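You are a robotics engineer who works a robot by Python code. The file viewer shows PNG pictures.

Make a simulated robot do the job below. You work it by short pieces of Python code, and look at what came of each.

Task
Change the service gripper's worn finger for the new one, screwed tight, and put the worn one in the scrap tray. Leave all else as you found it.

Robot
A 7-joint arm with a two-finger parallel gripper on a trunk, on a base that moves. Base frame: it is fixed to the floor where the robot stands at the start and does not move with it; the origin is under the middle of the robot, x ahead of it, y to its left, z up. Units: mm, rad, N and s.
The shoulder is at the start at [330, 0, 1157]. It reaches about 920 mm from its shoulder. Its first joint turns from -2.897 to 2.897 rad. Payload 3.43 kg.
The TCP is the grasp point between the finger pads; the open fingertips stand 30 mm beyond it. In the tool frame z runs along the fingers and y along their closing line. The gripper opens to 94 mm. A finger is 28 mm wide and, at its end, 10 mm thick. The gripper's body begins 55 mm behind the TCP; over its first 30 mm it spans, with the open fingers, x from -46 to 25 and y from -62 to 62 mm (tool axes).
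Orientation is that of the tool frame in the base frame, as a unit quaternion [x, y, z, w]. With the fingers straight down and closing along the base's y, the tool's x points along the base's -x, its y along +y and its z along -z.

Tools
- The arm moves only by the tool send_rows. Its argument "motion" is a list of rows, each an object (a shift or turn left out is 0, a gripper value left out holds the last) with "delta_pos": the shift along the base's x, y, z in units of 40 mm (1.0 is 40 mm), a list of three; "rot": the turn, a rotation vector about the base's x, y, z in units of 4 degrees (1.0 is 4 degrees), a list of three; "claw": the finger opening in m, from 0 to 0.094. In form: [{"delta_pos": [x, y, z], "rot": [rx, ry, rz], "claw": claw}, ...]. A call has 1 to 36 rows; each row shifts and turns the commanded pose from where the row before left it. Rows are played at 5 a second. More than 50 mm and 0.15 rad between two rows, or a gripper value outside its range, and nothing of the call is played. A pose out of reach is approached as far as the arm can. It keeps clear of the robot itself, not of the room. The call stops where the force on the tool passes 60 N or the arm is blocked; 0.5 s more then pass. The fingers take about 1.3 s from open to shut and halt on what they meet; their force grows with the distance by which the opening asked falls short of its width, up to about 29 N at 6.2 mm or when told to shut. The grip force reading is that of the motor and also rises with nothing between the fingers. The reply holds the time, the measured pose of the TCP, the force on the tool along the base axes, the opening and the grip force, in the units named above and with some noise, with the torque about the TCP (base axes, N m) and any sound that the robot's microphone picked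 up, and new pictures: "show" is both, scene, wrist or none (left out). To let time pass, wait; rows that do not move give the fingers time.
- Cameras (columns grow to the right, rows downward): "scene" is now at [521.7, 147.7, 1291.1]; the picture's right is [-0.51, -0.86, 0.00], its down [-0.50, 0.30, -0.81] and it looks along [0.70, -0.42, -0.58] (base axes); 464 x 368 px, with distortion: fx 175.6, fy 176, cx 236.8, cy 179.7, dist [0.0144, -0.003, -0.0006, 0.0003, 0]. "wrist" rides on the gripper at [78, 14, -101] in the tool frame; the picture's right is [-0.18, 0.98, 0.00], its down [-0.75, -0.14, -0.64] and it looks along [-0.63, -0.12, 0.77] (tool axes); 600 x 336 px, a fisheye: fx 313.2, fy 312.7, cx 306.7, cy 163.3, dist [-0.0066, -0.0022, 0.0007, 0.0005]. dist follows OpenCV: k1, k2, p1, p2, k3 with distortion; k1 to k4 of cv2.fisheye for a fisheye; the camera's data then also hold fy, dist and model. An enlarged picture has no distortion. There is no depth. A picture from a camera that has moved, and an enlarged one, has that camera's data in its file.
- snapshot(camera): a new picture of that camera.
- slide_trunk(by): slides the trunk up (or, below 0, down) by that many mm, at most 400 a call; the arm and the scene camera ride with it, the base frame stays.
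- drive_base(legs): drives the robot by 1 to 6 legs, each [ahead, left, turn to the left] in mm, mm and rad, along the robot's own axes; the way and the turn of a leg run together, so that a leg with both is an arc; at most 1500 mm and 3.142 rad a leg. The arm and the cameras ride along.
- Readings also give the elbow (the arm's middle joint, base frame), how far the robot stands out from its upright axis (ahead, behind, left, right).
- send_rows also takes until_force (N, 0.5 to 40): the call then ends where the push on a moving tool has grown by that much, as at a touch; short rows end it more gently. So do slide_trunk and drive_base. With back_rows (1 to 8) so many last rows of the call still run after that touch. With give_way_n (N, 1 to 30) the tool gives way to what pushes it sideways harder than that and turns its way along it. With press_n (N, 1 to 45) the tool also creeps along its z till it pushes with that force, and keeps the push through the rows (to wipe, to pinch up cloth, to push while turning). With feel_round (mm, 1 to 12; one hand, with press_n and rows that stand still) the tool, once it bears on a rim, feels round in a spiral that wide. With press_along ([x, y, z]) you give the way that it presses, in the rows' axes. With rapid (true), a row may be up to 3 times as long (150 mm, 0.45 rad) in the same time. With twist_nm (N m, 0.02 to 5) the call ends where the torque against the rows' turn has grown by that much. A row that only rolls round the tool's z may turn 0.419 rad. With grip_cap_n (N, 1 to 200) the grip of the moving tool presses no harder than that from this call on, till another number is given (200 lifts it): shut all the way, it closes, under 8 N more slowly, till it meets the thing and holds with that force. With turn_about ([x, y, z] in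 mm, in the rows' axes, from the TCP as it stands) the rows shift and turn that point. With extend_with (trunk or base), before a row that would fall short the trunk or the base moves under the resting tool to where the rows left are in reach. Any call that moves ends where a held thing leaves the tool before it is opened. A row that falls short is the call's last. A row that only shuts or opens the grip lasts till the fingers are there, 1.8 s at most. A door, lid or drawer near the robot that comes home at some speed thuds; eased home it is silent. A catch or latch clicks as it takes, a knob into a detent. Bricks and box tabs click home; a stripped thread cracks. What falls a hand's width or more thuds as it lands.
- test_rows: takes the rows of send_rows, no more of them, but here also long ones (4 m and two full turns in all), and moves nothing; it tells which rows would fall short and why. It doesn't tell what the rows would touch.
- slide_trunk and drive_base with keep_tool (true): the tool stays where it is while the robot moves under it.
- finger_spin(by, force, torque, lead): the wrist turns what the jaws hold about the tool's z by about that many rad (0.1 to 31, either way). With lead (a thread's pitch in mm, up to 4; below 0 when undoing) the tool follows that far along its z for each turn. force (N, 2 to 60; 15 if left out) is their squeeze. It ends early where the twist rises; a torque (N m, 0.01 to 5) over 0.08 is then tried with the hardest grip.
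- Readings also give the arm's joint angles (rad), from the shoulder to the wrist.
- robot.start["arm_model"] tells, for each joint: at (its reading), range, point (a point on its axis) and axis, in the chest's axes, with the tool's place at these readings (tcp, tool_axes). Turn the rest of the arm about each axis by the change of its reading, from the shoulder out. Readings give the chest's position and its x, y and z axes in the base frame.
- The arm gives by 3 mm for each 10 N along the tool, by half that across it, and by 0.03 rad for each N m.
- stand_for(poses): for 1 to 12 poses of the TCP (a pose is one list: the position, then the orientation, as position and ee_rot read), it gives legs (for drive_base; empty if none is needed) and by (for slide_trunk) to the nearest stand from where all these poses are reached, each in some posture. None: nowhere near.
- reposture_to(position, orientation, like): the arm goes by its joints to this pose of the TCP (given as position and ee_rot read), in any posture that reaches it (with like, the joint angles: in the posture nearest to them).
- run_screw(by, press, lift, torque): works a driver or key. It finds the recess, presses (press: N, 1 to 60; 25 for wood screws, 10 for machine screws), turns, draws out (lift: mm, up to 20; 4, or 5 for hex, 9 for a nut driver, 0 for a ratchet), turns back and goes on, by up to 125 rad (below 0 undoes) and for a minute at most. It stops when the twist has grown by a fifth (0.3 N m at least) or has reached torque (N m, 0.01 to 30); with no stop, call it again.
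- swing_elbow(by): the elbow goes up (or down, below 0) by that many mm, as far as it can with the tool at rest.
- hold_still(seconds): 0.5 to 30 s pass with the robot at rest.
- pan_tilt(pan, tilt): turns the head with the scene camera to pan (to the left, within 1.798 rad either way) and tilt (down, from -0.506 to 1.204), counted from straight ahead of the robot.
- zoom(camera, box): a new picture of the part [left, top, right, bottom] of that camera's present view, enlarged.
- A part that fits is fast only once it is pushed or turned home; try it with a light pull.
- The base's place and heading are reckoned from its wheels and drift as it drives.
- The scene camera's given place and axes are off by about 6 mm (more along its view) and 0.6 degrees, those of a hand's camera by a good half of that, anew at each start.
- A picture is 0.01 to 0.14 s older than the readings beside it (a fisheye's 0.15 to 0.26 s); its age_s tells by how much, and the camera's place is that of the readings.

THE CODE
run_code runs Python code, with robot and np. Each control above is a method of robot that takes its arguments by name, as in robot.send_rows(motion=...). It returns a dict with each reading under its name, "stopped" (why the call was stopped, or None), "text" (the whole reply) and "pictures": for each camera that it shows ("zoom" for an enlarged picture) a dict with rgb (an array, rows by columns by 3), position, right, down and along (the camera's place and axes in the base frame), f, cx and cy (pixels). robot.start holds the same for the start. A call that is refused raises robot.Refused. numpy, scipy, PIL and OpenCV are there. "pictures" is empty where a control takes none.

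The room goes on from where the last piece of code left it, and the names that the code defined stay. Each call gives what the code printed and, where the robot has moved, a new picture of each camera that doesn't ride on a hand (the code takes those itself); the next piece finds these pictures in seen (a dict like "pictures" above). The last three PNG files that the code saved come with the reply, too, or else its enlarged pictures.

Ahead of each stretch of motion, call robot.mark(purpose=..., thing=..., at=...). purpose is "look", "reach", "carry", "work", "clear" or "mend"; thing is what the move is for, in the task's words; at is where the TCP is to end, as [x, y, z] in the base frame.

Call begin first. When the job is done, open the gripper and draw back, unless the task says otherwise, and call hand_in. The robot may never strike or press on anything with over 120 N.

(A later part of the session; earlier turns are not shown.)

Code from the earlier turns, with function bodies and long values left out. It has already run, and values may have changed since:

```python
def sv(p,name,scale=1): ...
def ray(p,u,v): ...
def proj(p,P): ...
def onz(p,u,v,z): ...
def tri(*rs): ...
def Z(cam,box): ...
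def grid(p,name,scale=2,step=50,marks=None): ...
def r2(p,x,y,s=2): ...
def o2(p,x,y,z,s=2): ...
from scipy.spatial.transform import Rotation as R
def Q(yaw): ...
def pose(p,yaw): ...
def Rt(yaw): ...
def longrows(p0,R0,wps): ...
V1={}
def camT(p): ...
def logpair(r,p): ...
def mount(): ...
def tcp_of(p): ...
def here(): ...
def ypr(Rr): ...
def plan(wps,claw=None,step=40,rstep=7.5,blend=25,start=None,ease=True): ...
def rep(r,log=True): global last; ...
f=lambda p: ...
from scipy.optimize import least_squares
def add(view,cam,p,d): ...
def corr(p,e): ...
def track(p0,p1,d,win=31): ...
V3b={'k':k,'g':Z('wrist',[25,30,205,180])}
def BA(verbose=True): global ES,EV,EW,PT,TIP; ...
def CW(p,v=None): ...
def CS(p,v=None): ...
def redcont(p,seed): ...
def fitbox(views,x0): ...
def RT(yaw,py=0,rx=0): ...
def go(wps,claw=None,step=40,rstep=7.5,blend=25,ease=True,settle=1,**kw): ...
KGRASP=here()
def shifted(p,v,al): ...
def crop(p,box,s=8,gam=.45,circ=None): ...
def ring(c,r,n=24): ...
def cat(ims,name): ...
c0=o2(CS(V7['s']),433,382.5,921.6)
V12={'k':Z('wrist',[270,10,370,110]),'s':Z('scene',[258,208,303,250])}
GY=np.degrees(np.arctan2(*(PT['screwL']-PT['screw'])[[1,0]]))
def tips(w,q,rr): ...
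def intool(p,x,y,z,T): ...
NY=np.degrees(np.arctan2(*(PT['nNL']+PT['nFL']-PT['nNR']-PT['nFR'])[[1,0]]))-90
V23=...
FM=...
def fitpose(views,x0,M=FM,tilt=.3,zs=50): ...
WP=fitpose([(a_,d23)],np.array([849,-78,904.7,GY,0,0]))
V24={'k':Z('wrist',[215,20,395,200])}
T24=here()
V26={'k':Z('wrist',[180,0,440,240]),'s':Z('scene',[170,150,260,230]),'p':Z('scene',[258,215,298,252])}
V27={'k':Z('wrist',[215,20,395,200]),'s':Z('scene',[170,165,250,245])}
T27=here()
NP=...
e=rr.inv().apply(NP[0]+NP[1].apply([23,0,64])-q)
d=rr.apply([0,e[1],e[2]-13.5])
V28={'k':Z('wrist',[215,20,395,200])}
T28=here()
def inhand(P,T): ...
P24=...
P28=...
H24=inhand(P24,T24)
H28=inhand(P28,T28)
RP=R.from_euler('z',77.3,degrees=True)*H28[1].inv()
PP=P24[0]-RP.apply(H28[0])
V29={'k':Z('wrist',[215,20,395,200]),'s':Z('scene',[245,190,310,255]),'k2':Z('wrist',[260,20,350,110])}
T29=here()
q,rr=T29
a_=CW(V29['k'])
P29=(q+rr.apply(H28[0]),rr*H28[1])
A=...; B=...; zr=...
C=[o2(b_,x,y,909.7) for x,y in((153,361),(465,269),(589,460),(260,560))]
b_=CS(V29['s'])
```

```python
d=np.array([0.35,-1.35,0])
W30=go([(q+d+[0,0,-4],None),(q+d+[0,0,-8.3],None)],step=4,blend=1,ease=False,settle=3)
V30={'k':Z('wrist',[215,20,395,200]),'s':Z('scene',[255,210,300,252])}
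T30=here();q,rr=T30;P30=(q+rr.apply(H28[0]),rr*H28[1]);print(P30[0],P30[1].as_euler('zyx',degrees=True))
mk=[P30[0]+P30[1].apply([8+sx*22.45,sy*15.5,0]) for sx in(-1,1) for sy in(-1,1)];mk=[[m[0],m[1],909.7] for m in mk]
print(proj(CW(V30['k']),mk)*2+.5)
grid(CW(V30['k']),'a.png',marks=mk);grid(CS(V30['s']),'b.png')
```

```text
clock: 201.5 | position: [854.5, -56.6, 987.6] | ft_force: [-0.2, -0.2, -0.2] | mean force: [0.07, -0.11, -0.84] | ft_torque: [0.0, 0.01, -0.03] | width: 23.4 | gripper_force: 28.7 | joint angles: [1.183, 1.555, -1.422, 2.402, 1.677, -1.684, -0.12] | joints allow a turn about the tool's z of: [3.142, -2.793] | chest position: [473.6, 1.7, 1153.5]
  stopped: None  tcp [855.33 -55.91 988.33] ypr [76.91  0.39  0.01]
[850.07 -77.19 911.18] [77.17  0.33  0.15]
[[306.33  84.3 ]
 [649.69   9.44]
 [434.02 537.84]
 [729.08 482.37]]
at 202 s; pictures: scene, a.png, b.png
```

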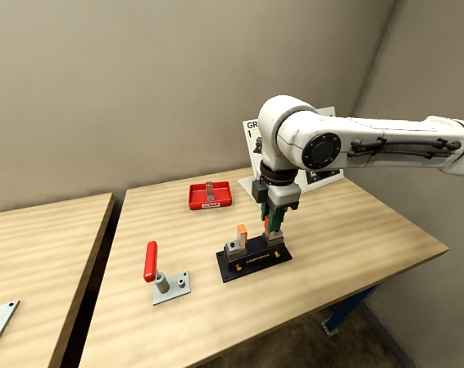

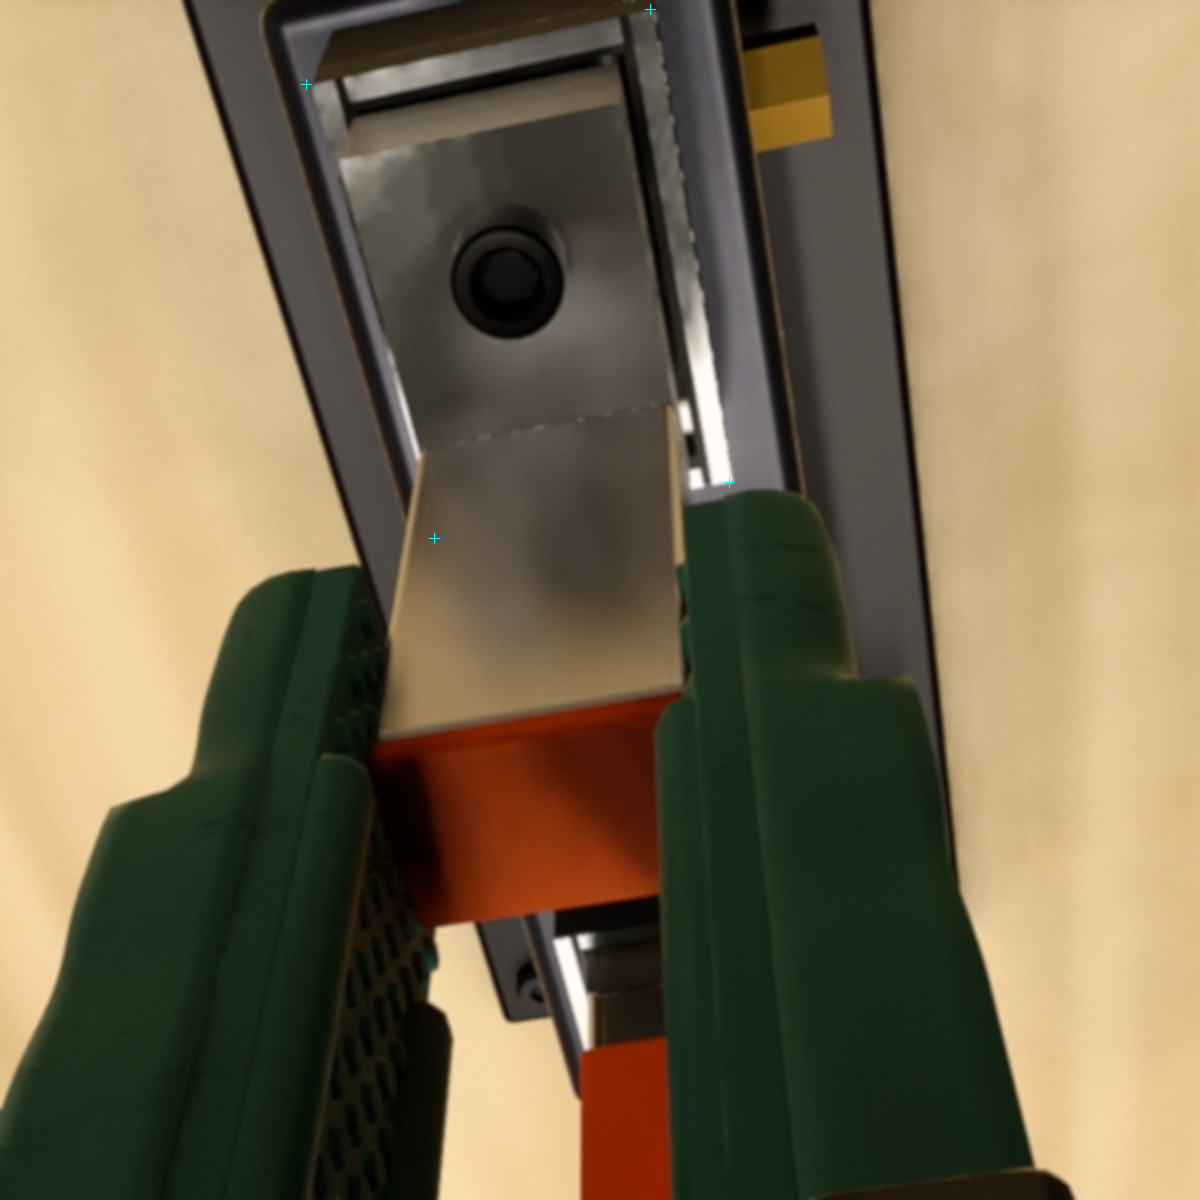

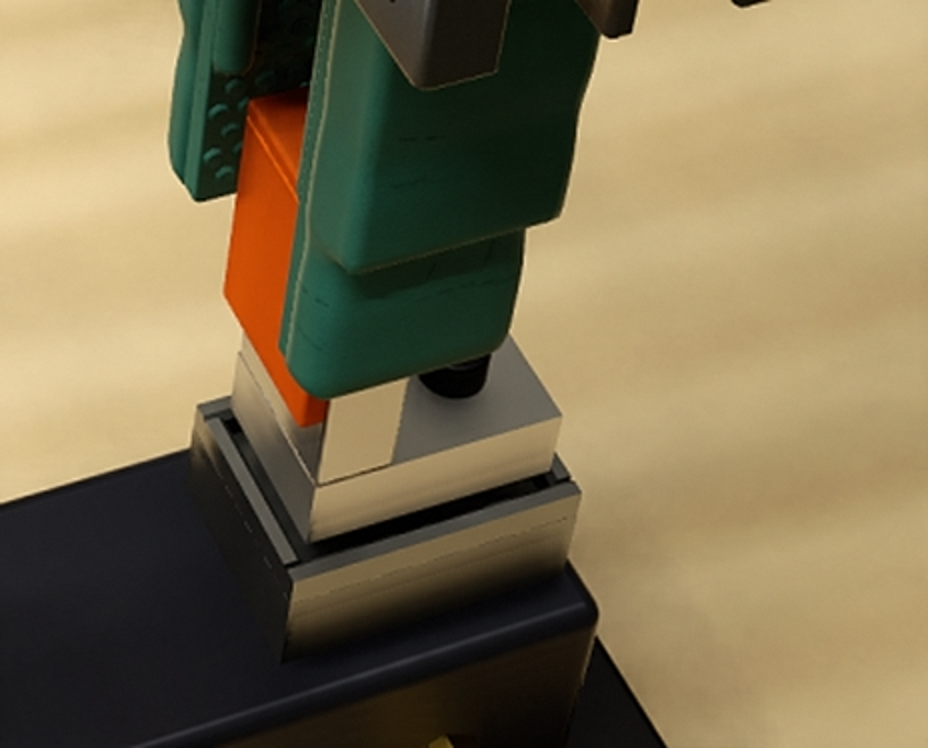

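```python
d=rr.apply([0,0.4,0]);d[2]=0
W31=go([(q+d+[0,0,-1.5],None),(q+d+[0,0,-11],None)],step=1.6,blend=.5,ease=False,settle=2,until_force=6)
V31={'k':Z('wrist',[215,20,395,200]),'s':Z('scene',[255,210,300,252])}
T31=here();q,rr=T31;P31=(q+rr.apply(H28[0]),rr*H28[1]);print(P31[0],P31[1].as_euler('zyx',degrees=True))
grid(CW(V31['k']),'a.png');grid(CS(V31['s']),'b.png')
```

```text
clock: 203.4 | position: [854.3, -55.9, 982.3] | ft_force: [-1.0, 0.8, 0.7] | ft_torque: [-0.03, 0.06, -0.01] | width: 23.4 | gripper_force: 29.2 | joint angles: [1.185, 1.545, -1.44, 2.403, 1.658, -1.681, -0.12] | joints allow a turn about the tool's z of: [3.142, -2.793] | chest position: [473.5, 1.7, 1153.5] | stopped in row 7: the force on the tool changed by as much as was asked; the commanded pose now lies on the row's line, as far along as the tool got
  stopped: stopped in row 7: the force on the tool changed by as much as was asked; the commanded pose now lies on the row's line, as far along as the tool got  tcp [855.5  -55.66 982.66] ypr [76.92  0.43 -0.03]
[850.19 -76.99 905.53] [77.19  0.38  0.12]
at 203 s; pictures: scene, a.png, b.png
```

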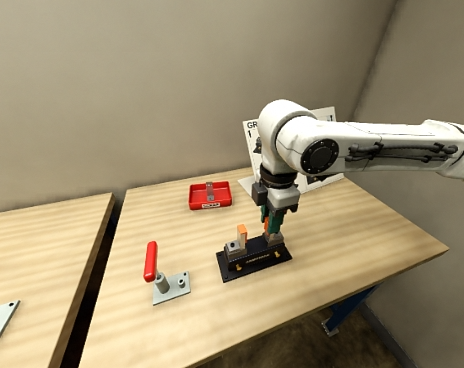

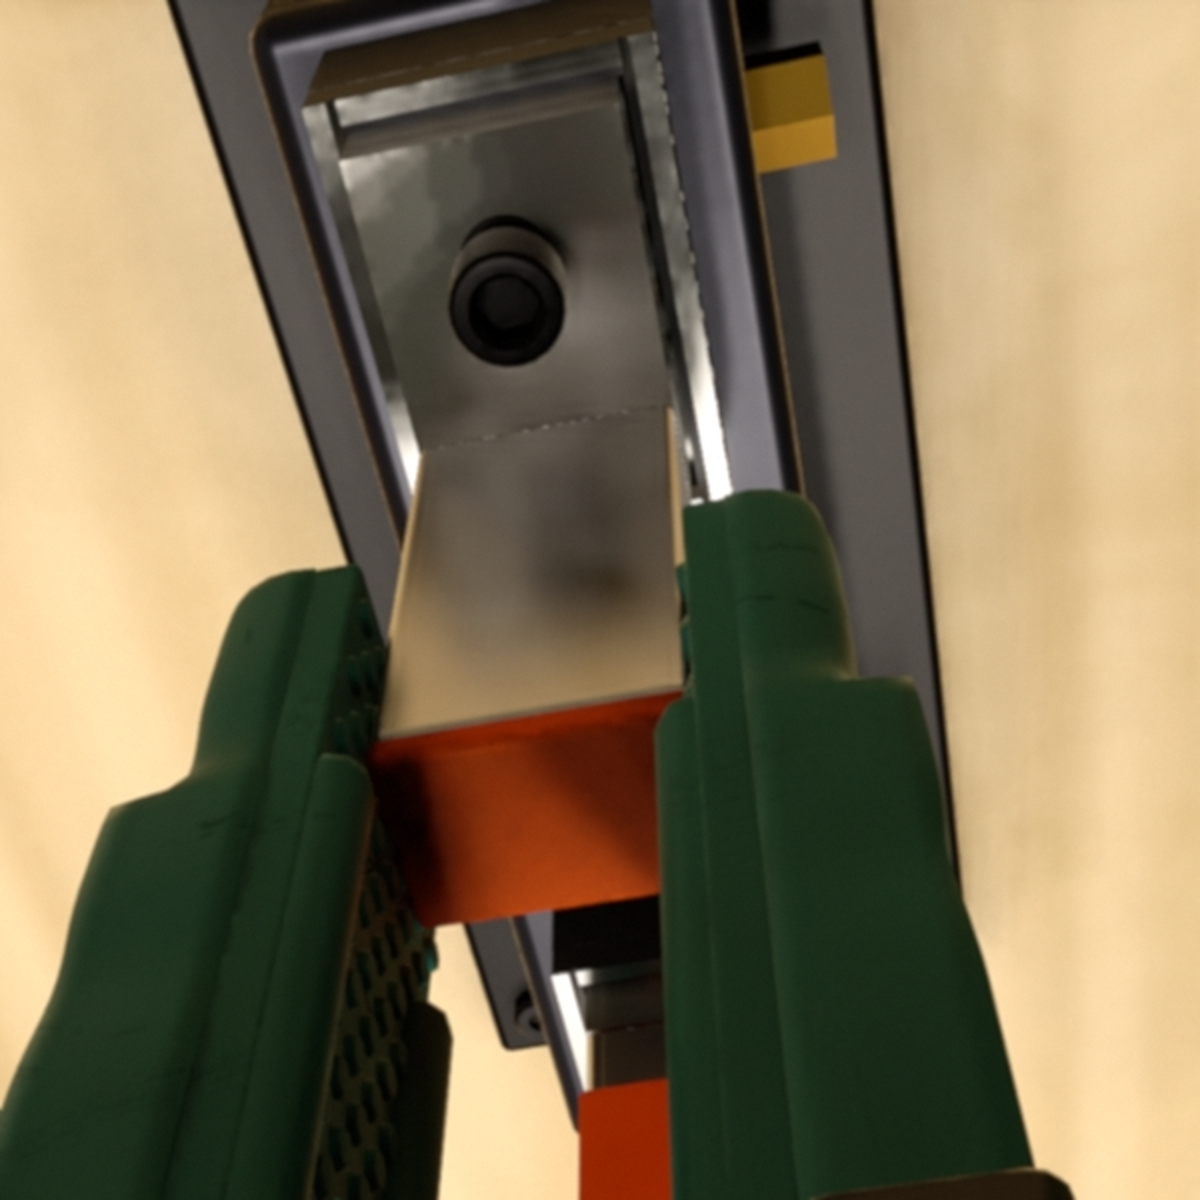

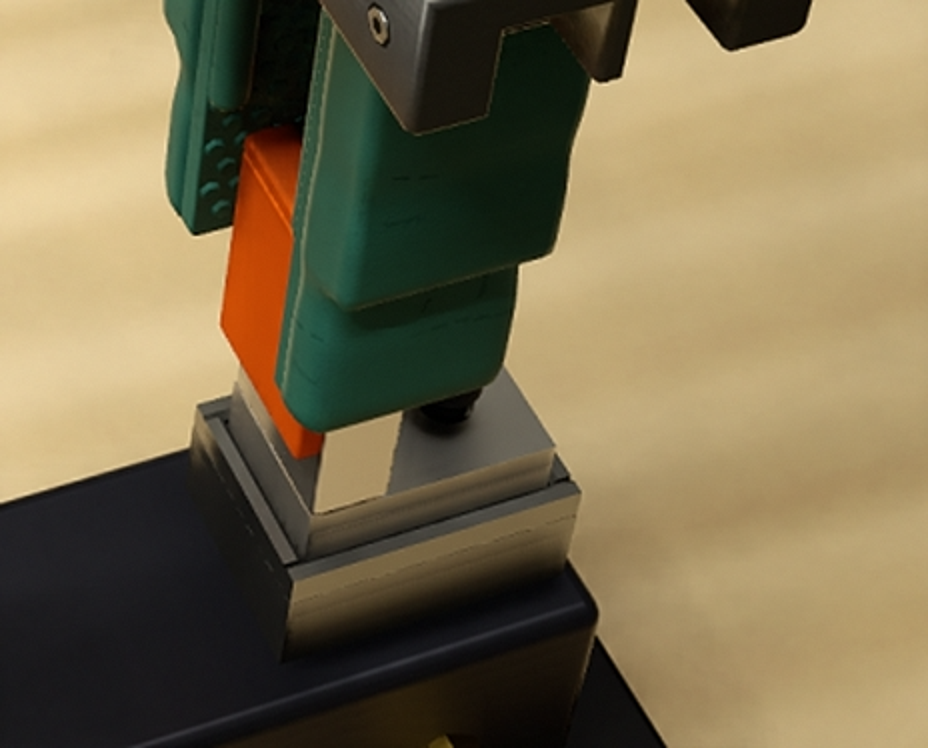

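```python
def fitbox2(views,x0,dims=(80,17.6,22.4,5.5)):
    O=[];D=[]
    for p,c in views:
        for uu,v in c: o,d=ray(p,uu,v);O.append(o);D.append(d)
    O=np.array(O);D=np.array(D);h=np.array(dims[:3])/2-dims[3]
    def res(x):
        Rr=R.from_euler('zyx',x[3:6],degrees=True);Ri=Rr.inv();o=Ri.apply(O-x[:3]);d=Ri.apply(D)
        t=-(o*d).sum(1)
        for i in range(60):
            q=np.clip(o+d*t[:,None],-h,h);t=((q-o)*d).sum(1)
        return np.concatenate([np.linalg.norm(o+d*t[:,None]-q,axis=1)-dims[3],(x[:3]+Rr.apply([0,0,-85])-PT['tube'])[:2],[(x[2]-958.8)*2]])
    s=least_squares(res,np.array(x0,float),loss='soft_l1',f_scale=.5);print('box',s.x,'rms',np.sqrt((s.fun**2).mean()));return s.x
kk=Z('scene',[135,232,200,310])
print('before');B0=fitbox2([(CS(V1['key']),redcont(V1['key'],(290,250)))],[900,200,959,-12,0,0])
B1=fitbox2([(CS(kk),redcont(kk,tuple(2*proj(CS(kk),[902,200,965])[0])))],[903,200,959,-14,0,0])
q,rr=here()
robot.mark(purpose='clear',thing='new finger',at=[q[0],q[1],1030])
rep(robot.send_rows(motion=[{'claw':0.042}]),False)
robot.mark(purpose='reach',thing='hex key',at=list(B1[:3]))
W32=go([((q[0],q[1],1035),None),((B1[0],B1[1],1035),RT(B1[3])),((B1[0],B1[1],1012),RT(B1[3]))],step=35,blend=18,settle=3)
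V32={'k':Z('wrist',[235,0,365,180]),'s':Z('scene',[258,213,298,250]),'g':Z('scene',[212,212,298,286])}
grid(V32['k'],'a.png');grid(V32['s'],'b.png')
cat([crop(CS(p),(190,150,245,230),circ=ring(c0+[0,0,h],4.85)+ring(c0+[0,0,h-5.6],4.85)) for p,h in ((V12['s2'],5.2),(V32['s'],5.2))],'c.png')
```

```text
before
box [899.07 200.05 958.39 -12.21   0.14   2.  ] rms 0.3503307114498326
box [905.78 199.21 958.44 -12.56   4.59   2.42] rms 0.320516656547327
clock: 204.1 | position: [854.6, -58.3, 982.1] | ft_force: [0.1, -0.2, -0.3] | mean force: [-0.24, 0.48, 0.75] | ft_torque: [0.02, 0.0, -0.01] | width: 41.7 | gripper_force: 0.1 | joint angles: [1.187, 1.545, -1.44, 2.403, 1.656, -1.681, -0.122] | joints allow a turn about the tool's z of: [3.142, -2.793] | chest position: [473.6, 1.7, 1153.5]
  stopped: None  tcp [855.   -57.34 980.61] ypr [76.98  0.51 -0.03]
clock: 208.0 | position: [906.0, 199.5, 1013.6] | ft_force: [0.0, 0.2, 0.5] | mean force: [0.05, 0.29, -0.1] | ft_torque: [-0.02, 0.0, -0.01] | width: 41.7 | gripper_force: 0.0 | joint angles: [0.476, 1.794, -1.541, 2.077, 1.778, -1.494, 1.815] | joints allow a turn about the tool's z of: [1.222, -4.712] | chest position: [473.6, 1.8, 1153.5]
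  stopped: None  tcp [ 906.3   198.91 1012.55] ypr [-12.47  -0.05  -0.23]
at 208 s; pictures: scene, a.png, b.png, c.png
```

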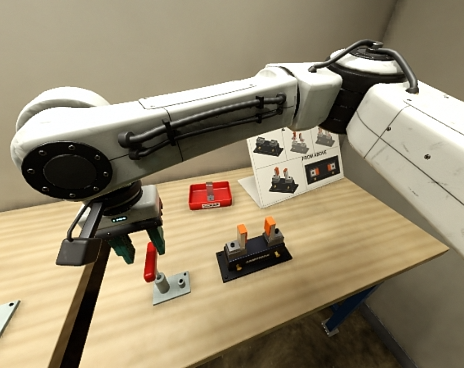

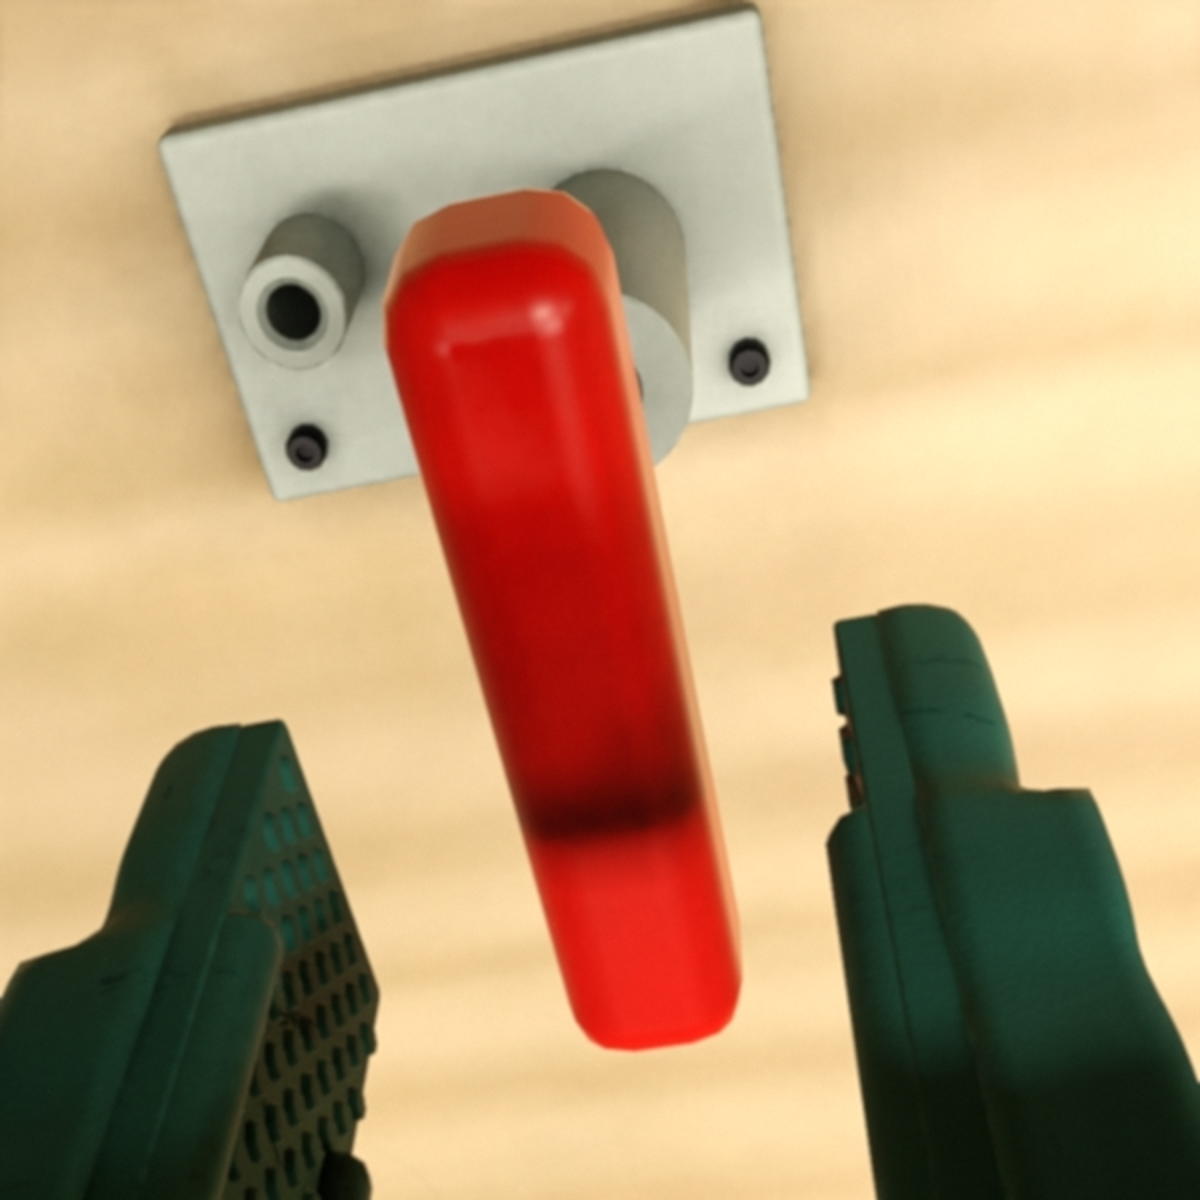

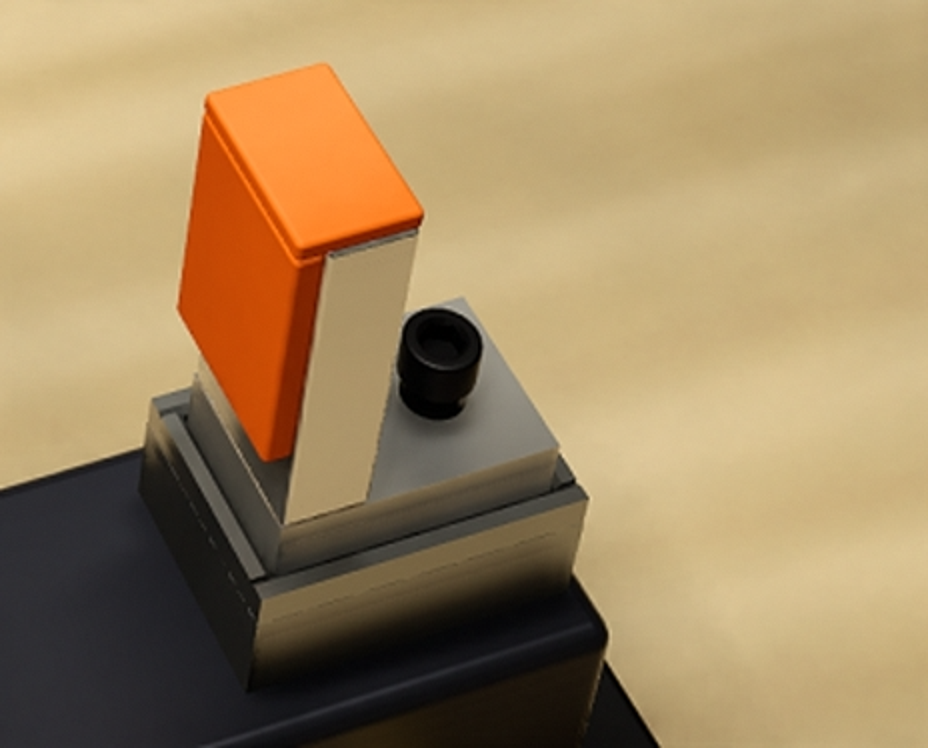

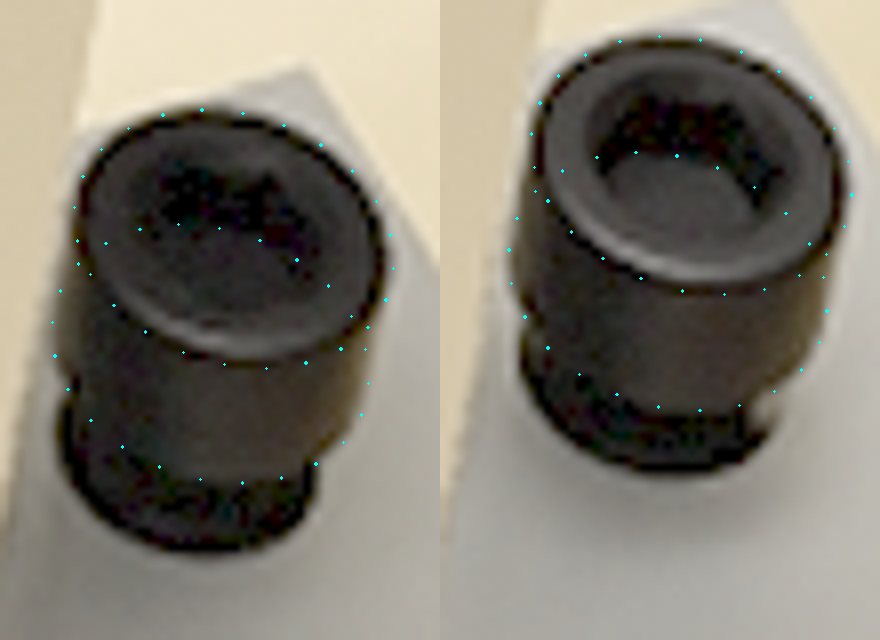

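```python
B0=fitbox2([(CS(V1['key']),redcont(V1['key'],(290,250))),(CW(V3b['k']),redcont(V3b['k'],(680,600)))],[900,200,959,-12,0,0])
B2=fitbox2([(CS(kk),redcont(kk,tuple(2*proj(CS(kk),[902,200,965])[0]))),(CW(V32['k']),redcont(V32['k'],(560,600)))],B1)
print('post check',o2(CW(V32['k']),293,312,PT['post'][2])-PT['post'],o2(CW(V3b['k']),387,408,PT['post'][2])-PT['post'],KGRASP[0],ypr(KGRASP[1]))
B3=fitbox2([(CW(V32['k']),redcont(V32['k'],(560,600)))],B1)
B4=fitbox2([(CW(V3b['k']),redcont(V3b['k'],(680,600)))],B0)
```

```text
box [897.36 199.15 961.68 -12.6    0.45   0.94] rms 0.8431749217909861
box [905.27 198.8  959.33 -12.83   5.28   1.35] rms 0.5151274787783157
post check [ 0.48 -0.4   0.  ] [ 1.4  -1.66  0.  ] [899.   198.77 958.08] [-12.87  -0.65   0.95]
box [906.53 197.82 956.38 -13.27   4.62   1.43] rms 0.5690698304732388
box [900.18 197.89 957.84 -12.71   0.25   1.07] rms 0.32247435033929445
at 208 s; pictures: none, as the robot has not moved
```

```python
KG=np.array([905.6,198.7,958]);KR=RT(-12.7,3.3,1.0)
W33=go([(KG+KR.apply([0,0,-25]),KR),(KG,KR)],step=20,blend=8,settle=3)
V33={'k':Z('wrist',[200,20,420,240]),'s':Z('scene',[115,215,205,305])}
grid(V33['k'],'a.png');grid(V33['s'],'b.png')
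```

```text
clock: 209.9 | position: [905.3, 200.3, 958.3] | ft_force: [-0.6, -1.1, -0.3] | mean force: [0.13, -0.04, -0.05] | ft_torque: [0.0, 0.0, -0.01] | width: 41.7 | gripper_force: 0.1 | joint angles: [0.468, 1.702, -1.628, 2.059, 1.719, -1.442, 1.794] | joints allow a turn about the tool's z of: [1.222, -4.712] | chest position: [473.6, 1.8, 1154.2]
  stopped: None  tcp [905.82 201.35 958.35] ypr [-12.47   3.44   0.84]
at 210 s; pictures: scene, a.png, b.png
```

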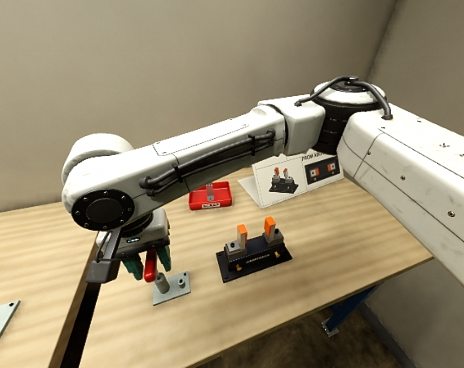

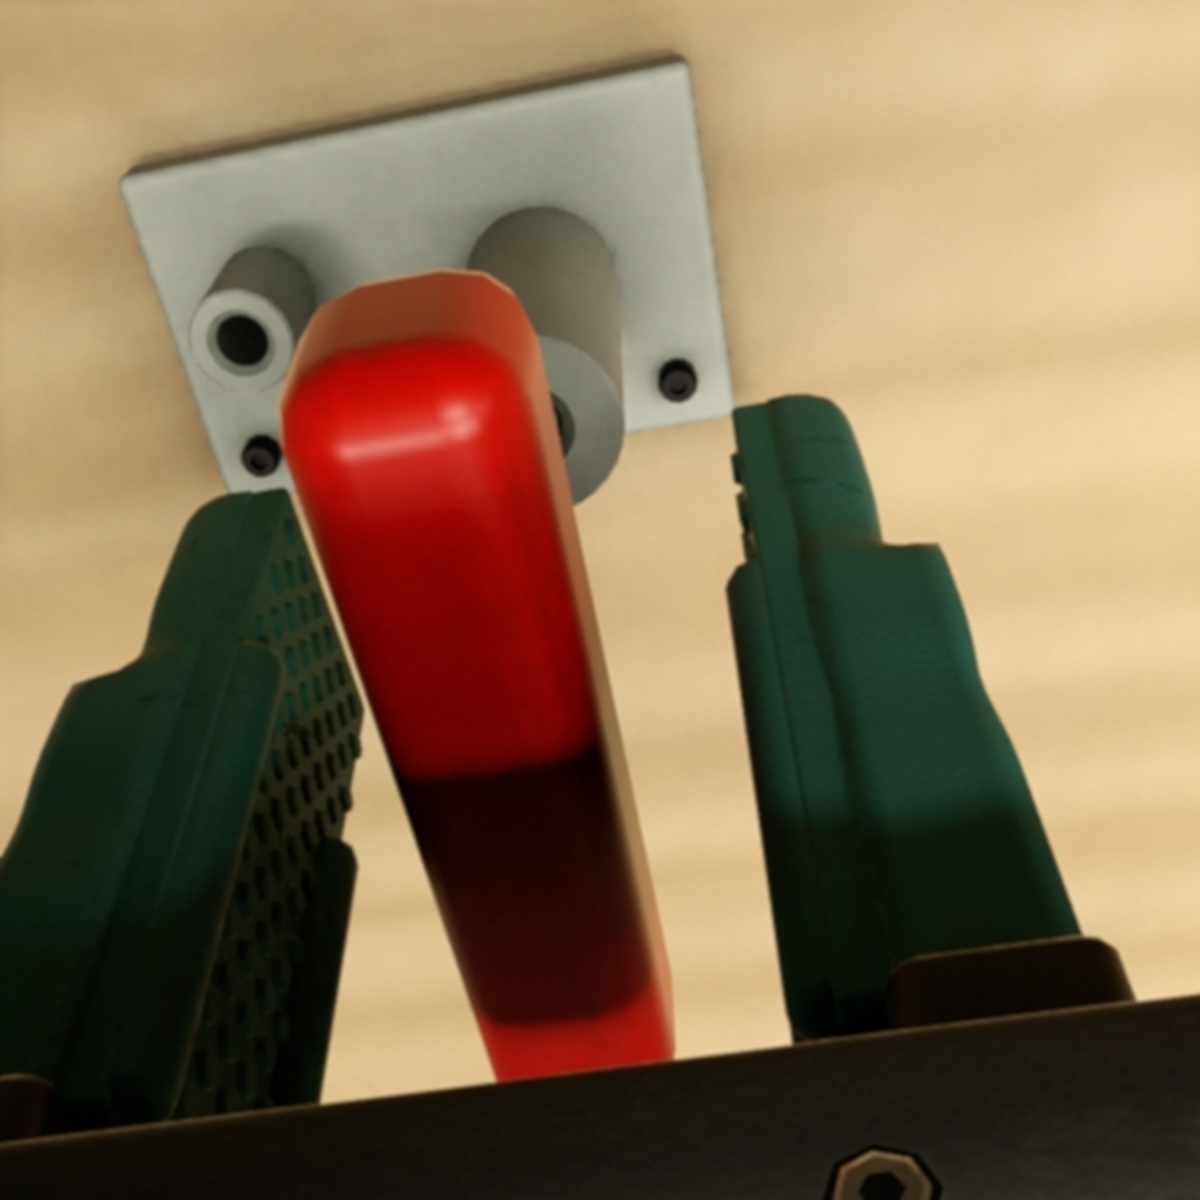

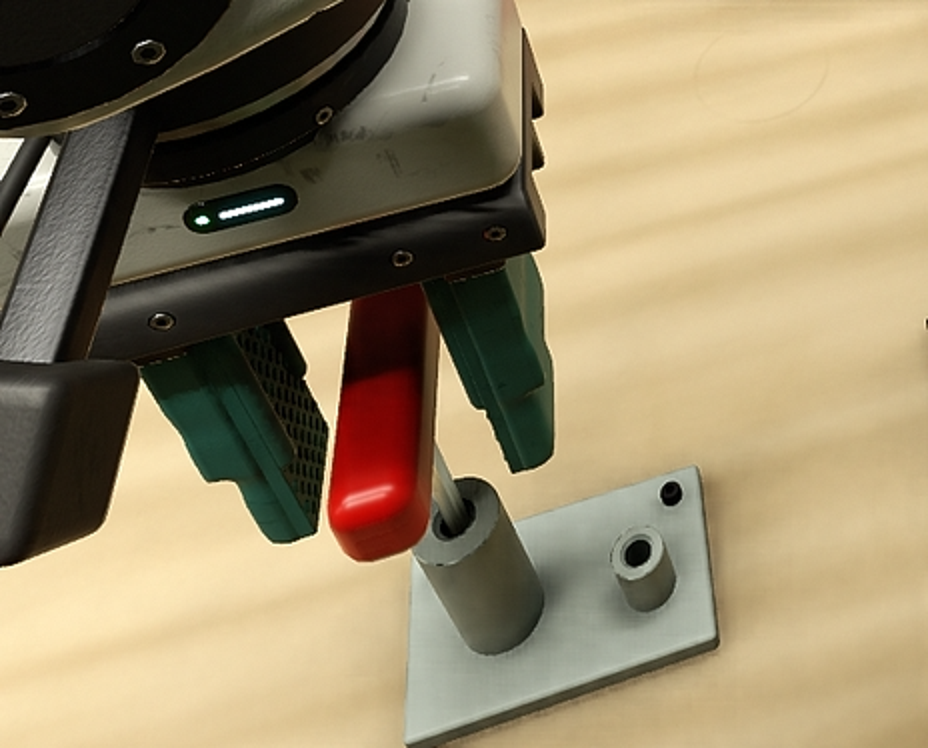

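```python
q,rr=here();d=rr.apply([-1.3,-1.0,0])
W34=rep(robot.send_rows(motion=[{'delta_pos':list(d/40)},{'claw':0.0},{}]))
V34={'k':Z('wrist',[200,20,420,240])}
R0=RT(-12.7);sh=np.array([849.3,-77.7,926.8])
robot.mark(purpose='carry',thing='hex key',at=[sh[0],sh[1],1044])
W35=go([((900.8,200.3,975),R0),((900.8,200.3,1030),R0),((900.5,190,1102),R0),((sh[0],sh[1]-3,1102),R0),((sh[0],sh[1],1054),R0)],step=32,blend=22,settle=3)
V35={'k':Z('wrist',[275,30,345,100]),'s':Z('scene',[258,208,303,250])}
grid(V34['k'],'a.png');grid(V35['k'],'b.png');grid(V35['s'],'c.png')
```

```text
clock: 211.2 | position: [905.8, 198.2, 958.7] | ft_force: [-0.7, -0.4, 1.2] | mean force: [-0.51, 0.19, 1.15] | ft_torque: [-0.01, 0.05, -0.02] | width: 21.5 | gripper_force: 29.2 | joint angles: [0.471, 1.7, -1.628, 2.058, 1.719, -1.443, 1.789] | joints allow a turn about the tool's z of: [1.222, -4.712] | chest position: [473.6, 1.8, 1154.2]
  stopped: None  tcp [905.71 199.24 957.68] ypr [-12.52   3.49   0.95]
clock: 215.3 | position: [850.2, -77.0, 1054.8] | ft_force: [-0.8, -1.1, -0.2] | mean force: [0.2, -0.04, -0.73] | ft_torque: [0.0, 0.01, 0.0] | width: 21.5 | gripper_force: 29.2 | joint angles: [1.246, 1.71, -1.285, 2.36, 1.871, -1.669, 1.367] | joints allow a turn about the tool's z of: [1.745, -4.363] | chest position: [473.6, 1.7, 1153.6]
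  stopped: None  tcp [ 851.88  -77.4  1053.64] ypr [-12.5   -0.14  -0.07]
at 215 s; pictures: scene, a.png, b.png, c.png
```

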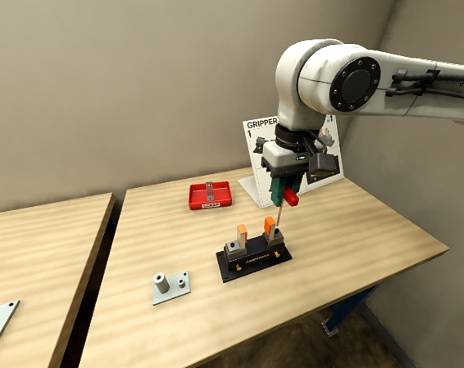

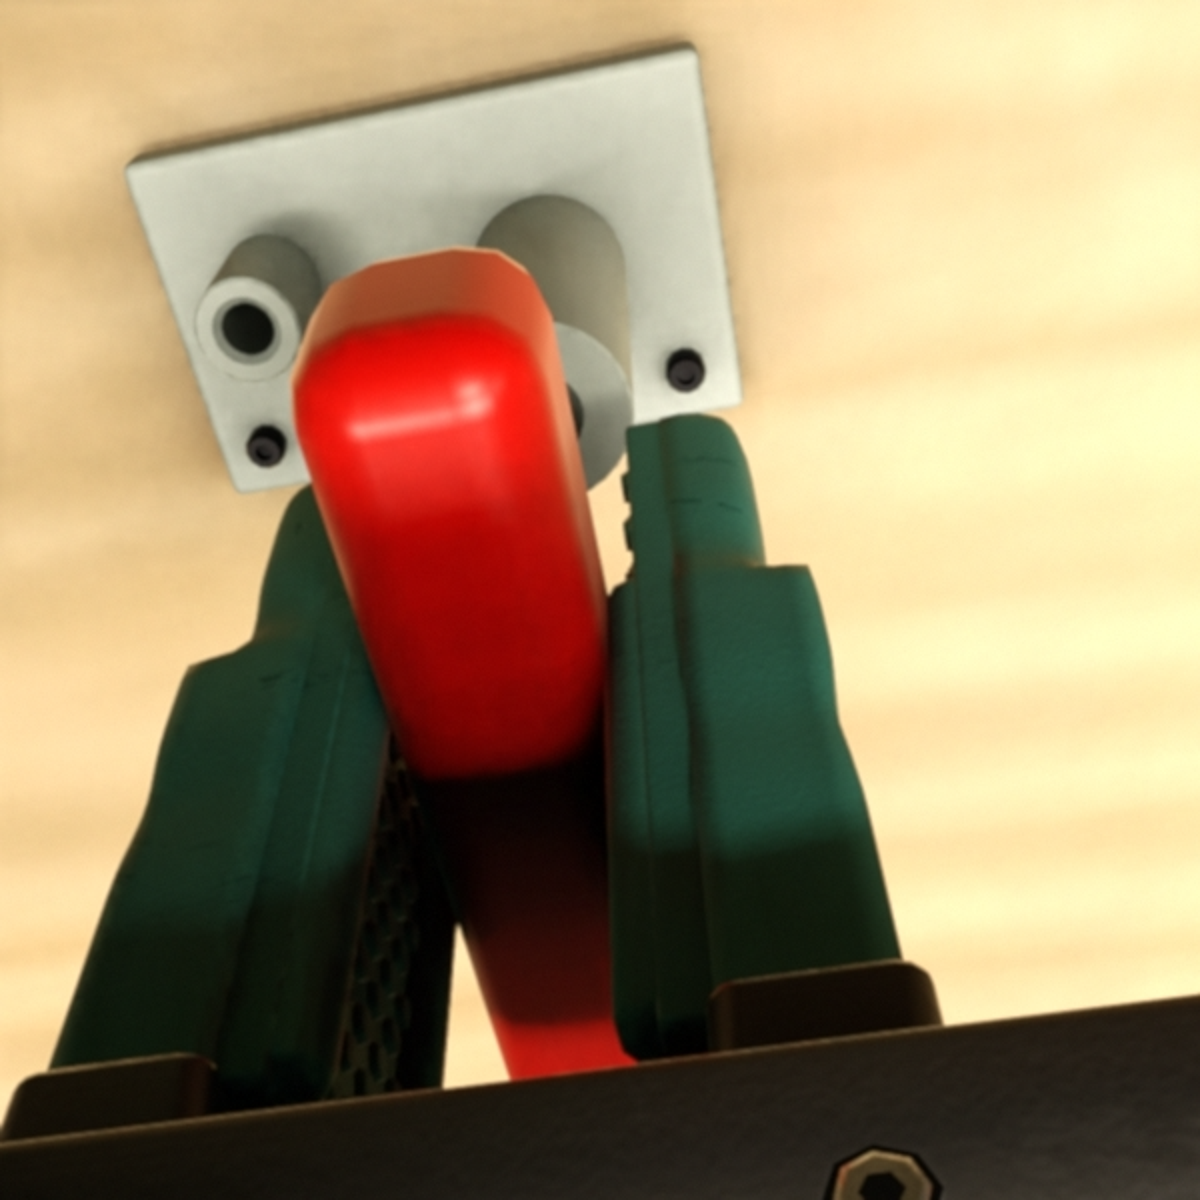

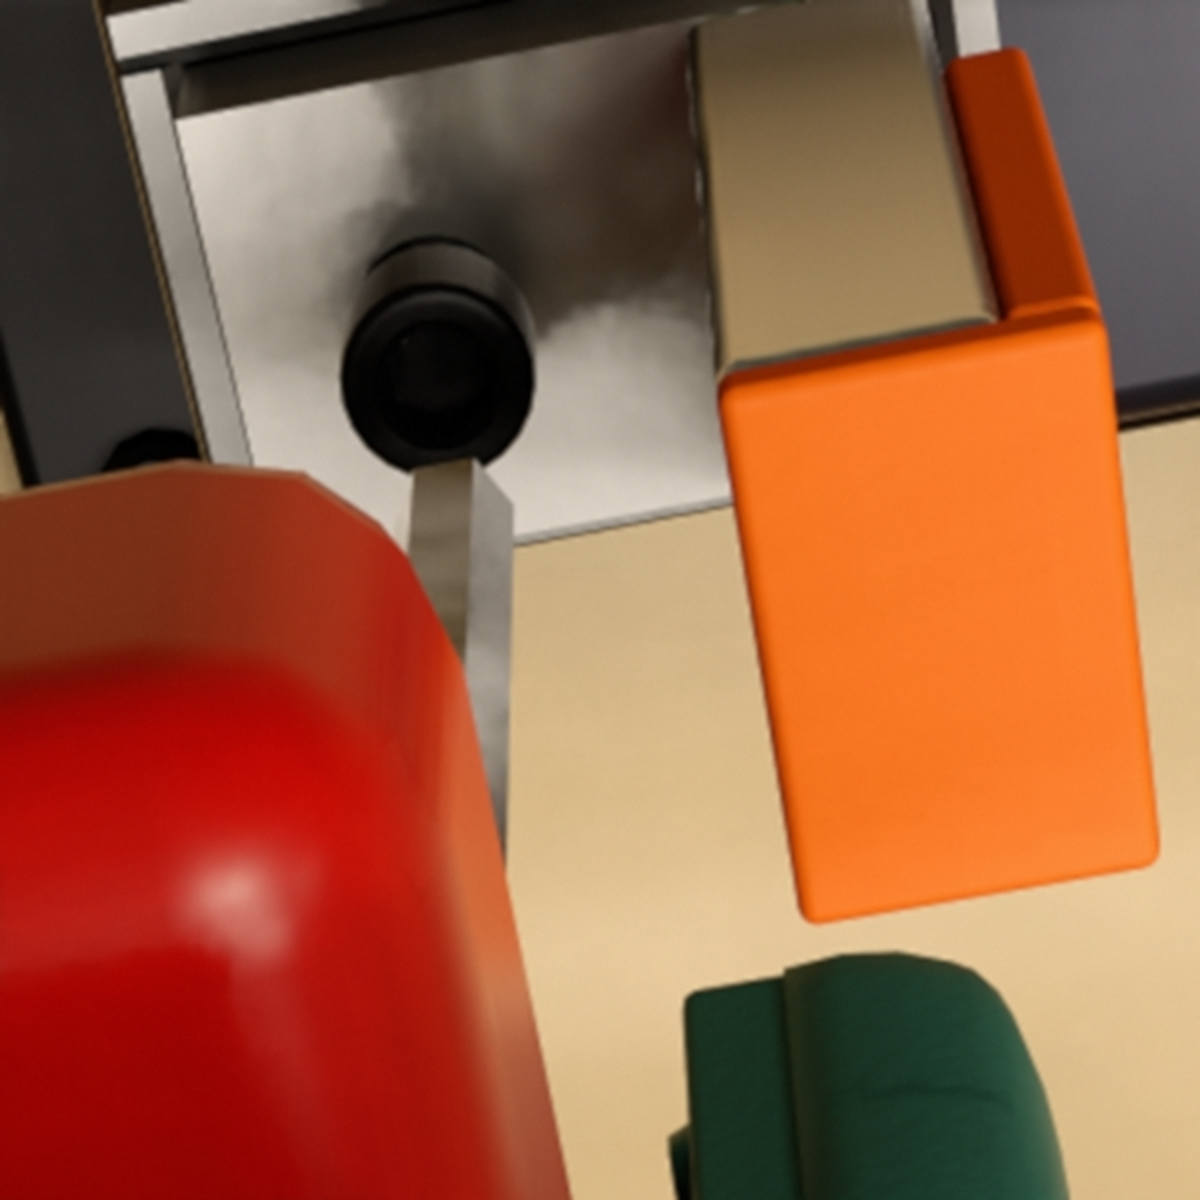

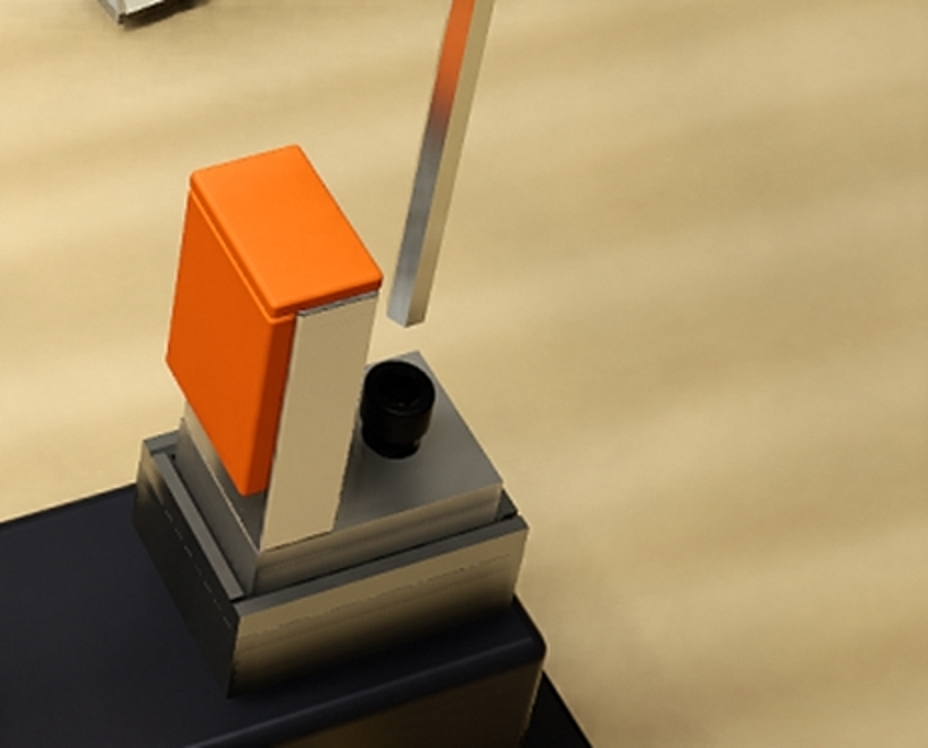

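```python
q,rr=here();a_=CW(V35['k']);b_=CS(V35['s']);zt=q[2]-111.8
t_=tri(r2(a_,454,513),r2(b_,407,313));h_=tri(r2(a_,438,381),r2(b_,399,389));print(t_,h_,h_[0]-t_[0],rr.inv().apply(t_[0]-q))
d1=o2(a_,438,381,926.8)-o2(a_,454,513,zt);d2=o2(b_,399,389,926.8)-o2(b_,407,313,zt);print(d1,d2)
d=(2*d1+d2)/3
W36=go([(q+[d[0],d[1],-5],None),(q+d+[0,0,5],None)],step=5,blend=1,ease=False,settle=3)
V36={'k':Z('wrist',[275,30,345,100]),'s':Z('scene',[258,213,298,250])}
KT=intool(a_,454,513,111.8,(q,rr));q,rr=here();tip=q+rr.apply(KT);print(KT,tip)
grid(CW(V36['k']),'a.png',marks=ring([tip[0],tip[1],926.8],4.85,12));grid(CS(V36['s']),'b.png')
```

```text
(array([851.13, -77.33, 942.1 ]), [1.07, 1.07]) (array([850.2 , -77.89, 926.36]), [0.96, 0.96]) [ -0.93  -0.56 -15.74] [  1.05  -0.02 111.53]
[ -1.28  -0.47 -15.04] [ -1.18  -0.12 -15.04]
clock: 216.6 | position: [848.5, -78.5, 1044.3] | ft_force: [-0.4, 1.0, -0.7] | mean force: [-0.17, -0.24, -0.37] | ft_torque: [0.04, -0.01, -0.03] | width: 21.5 | gripper_force: 28.7 | joint angles: [1.251, 1.693, -1.309, 2.375, 1.843, -1.662, 1.37] | joints allow a turn about the tool's z of: [1.745, -4.363] | chest position: [473.6, 1.7, 1153.6]
  stopped: None  tcp [ 849.58  -77.1  1043.88] ypr [-12.56  -0.12  -0.01]
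[  0.01   0.54 111.8 ] [849.92 -76.6  932.08]
at 217 s; pictures: scene, a.png, b.png
```

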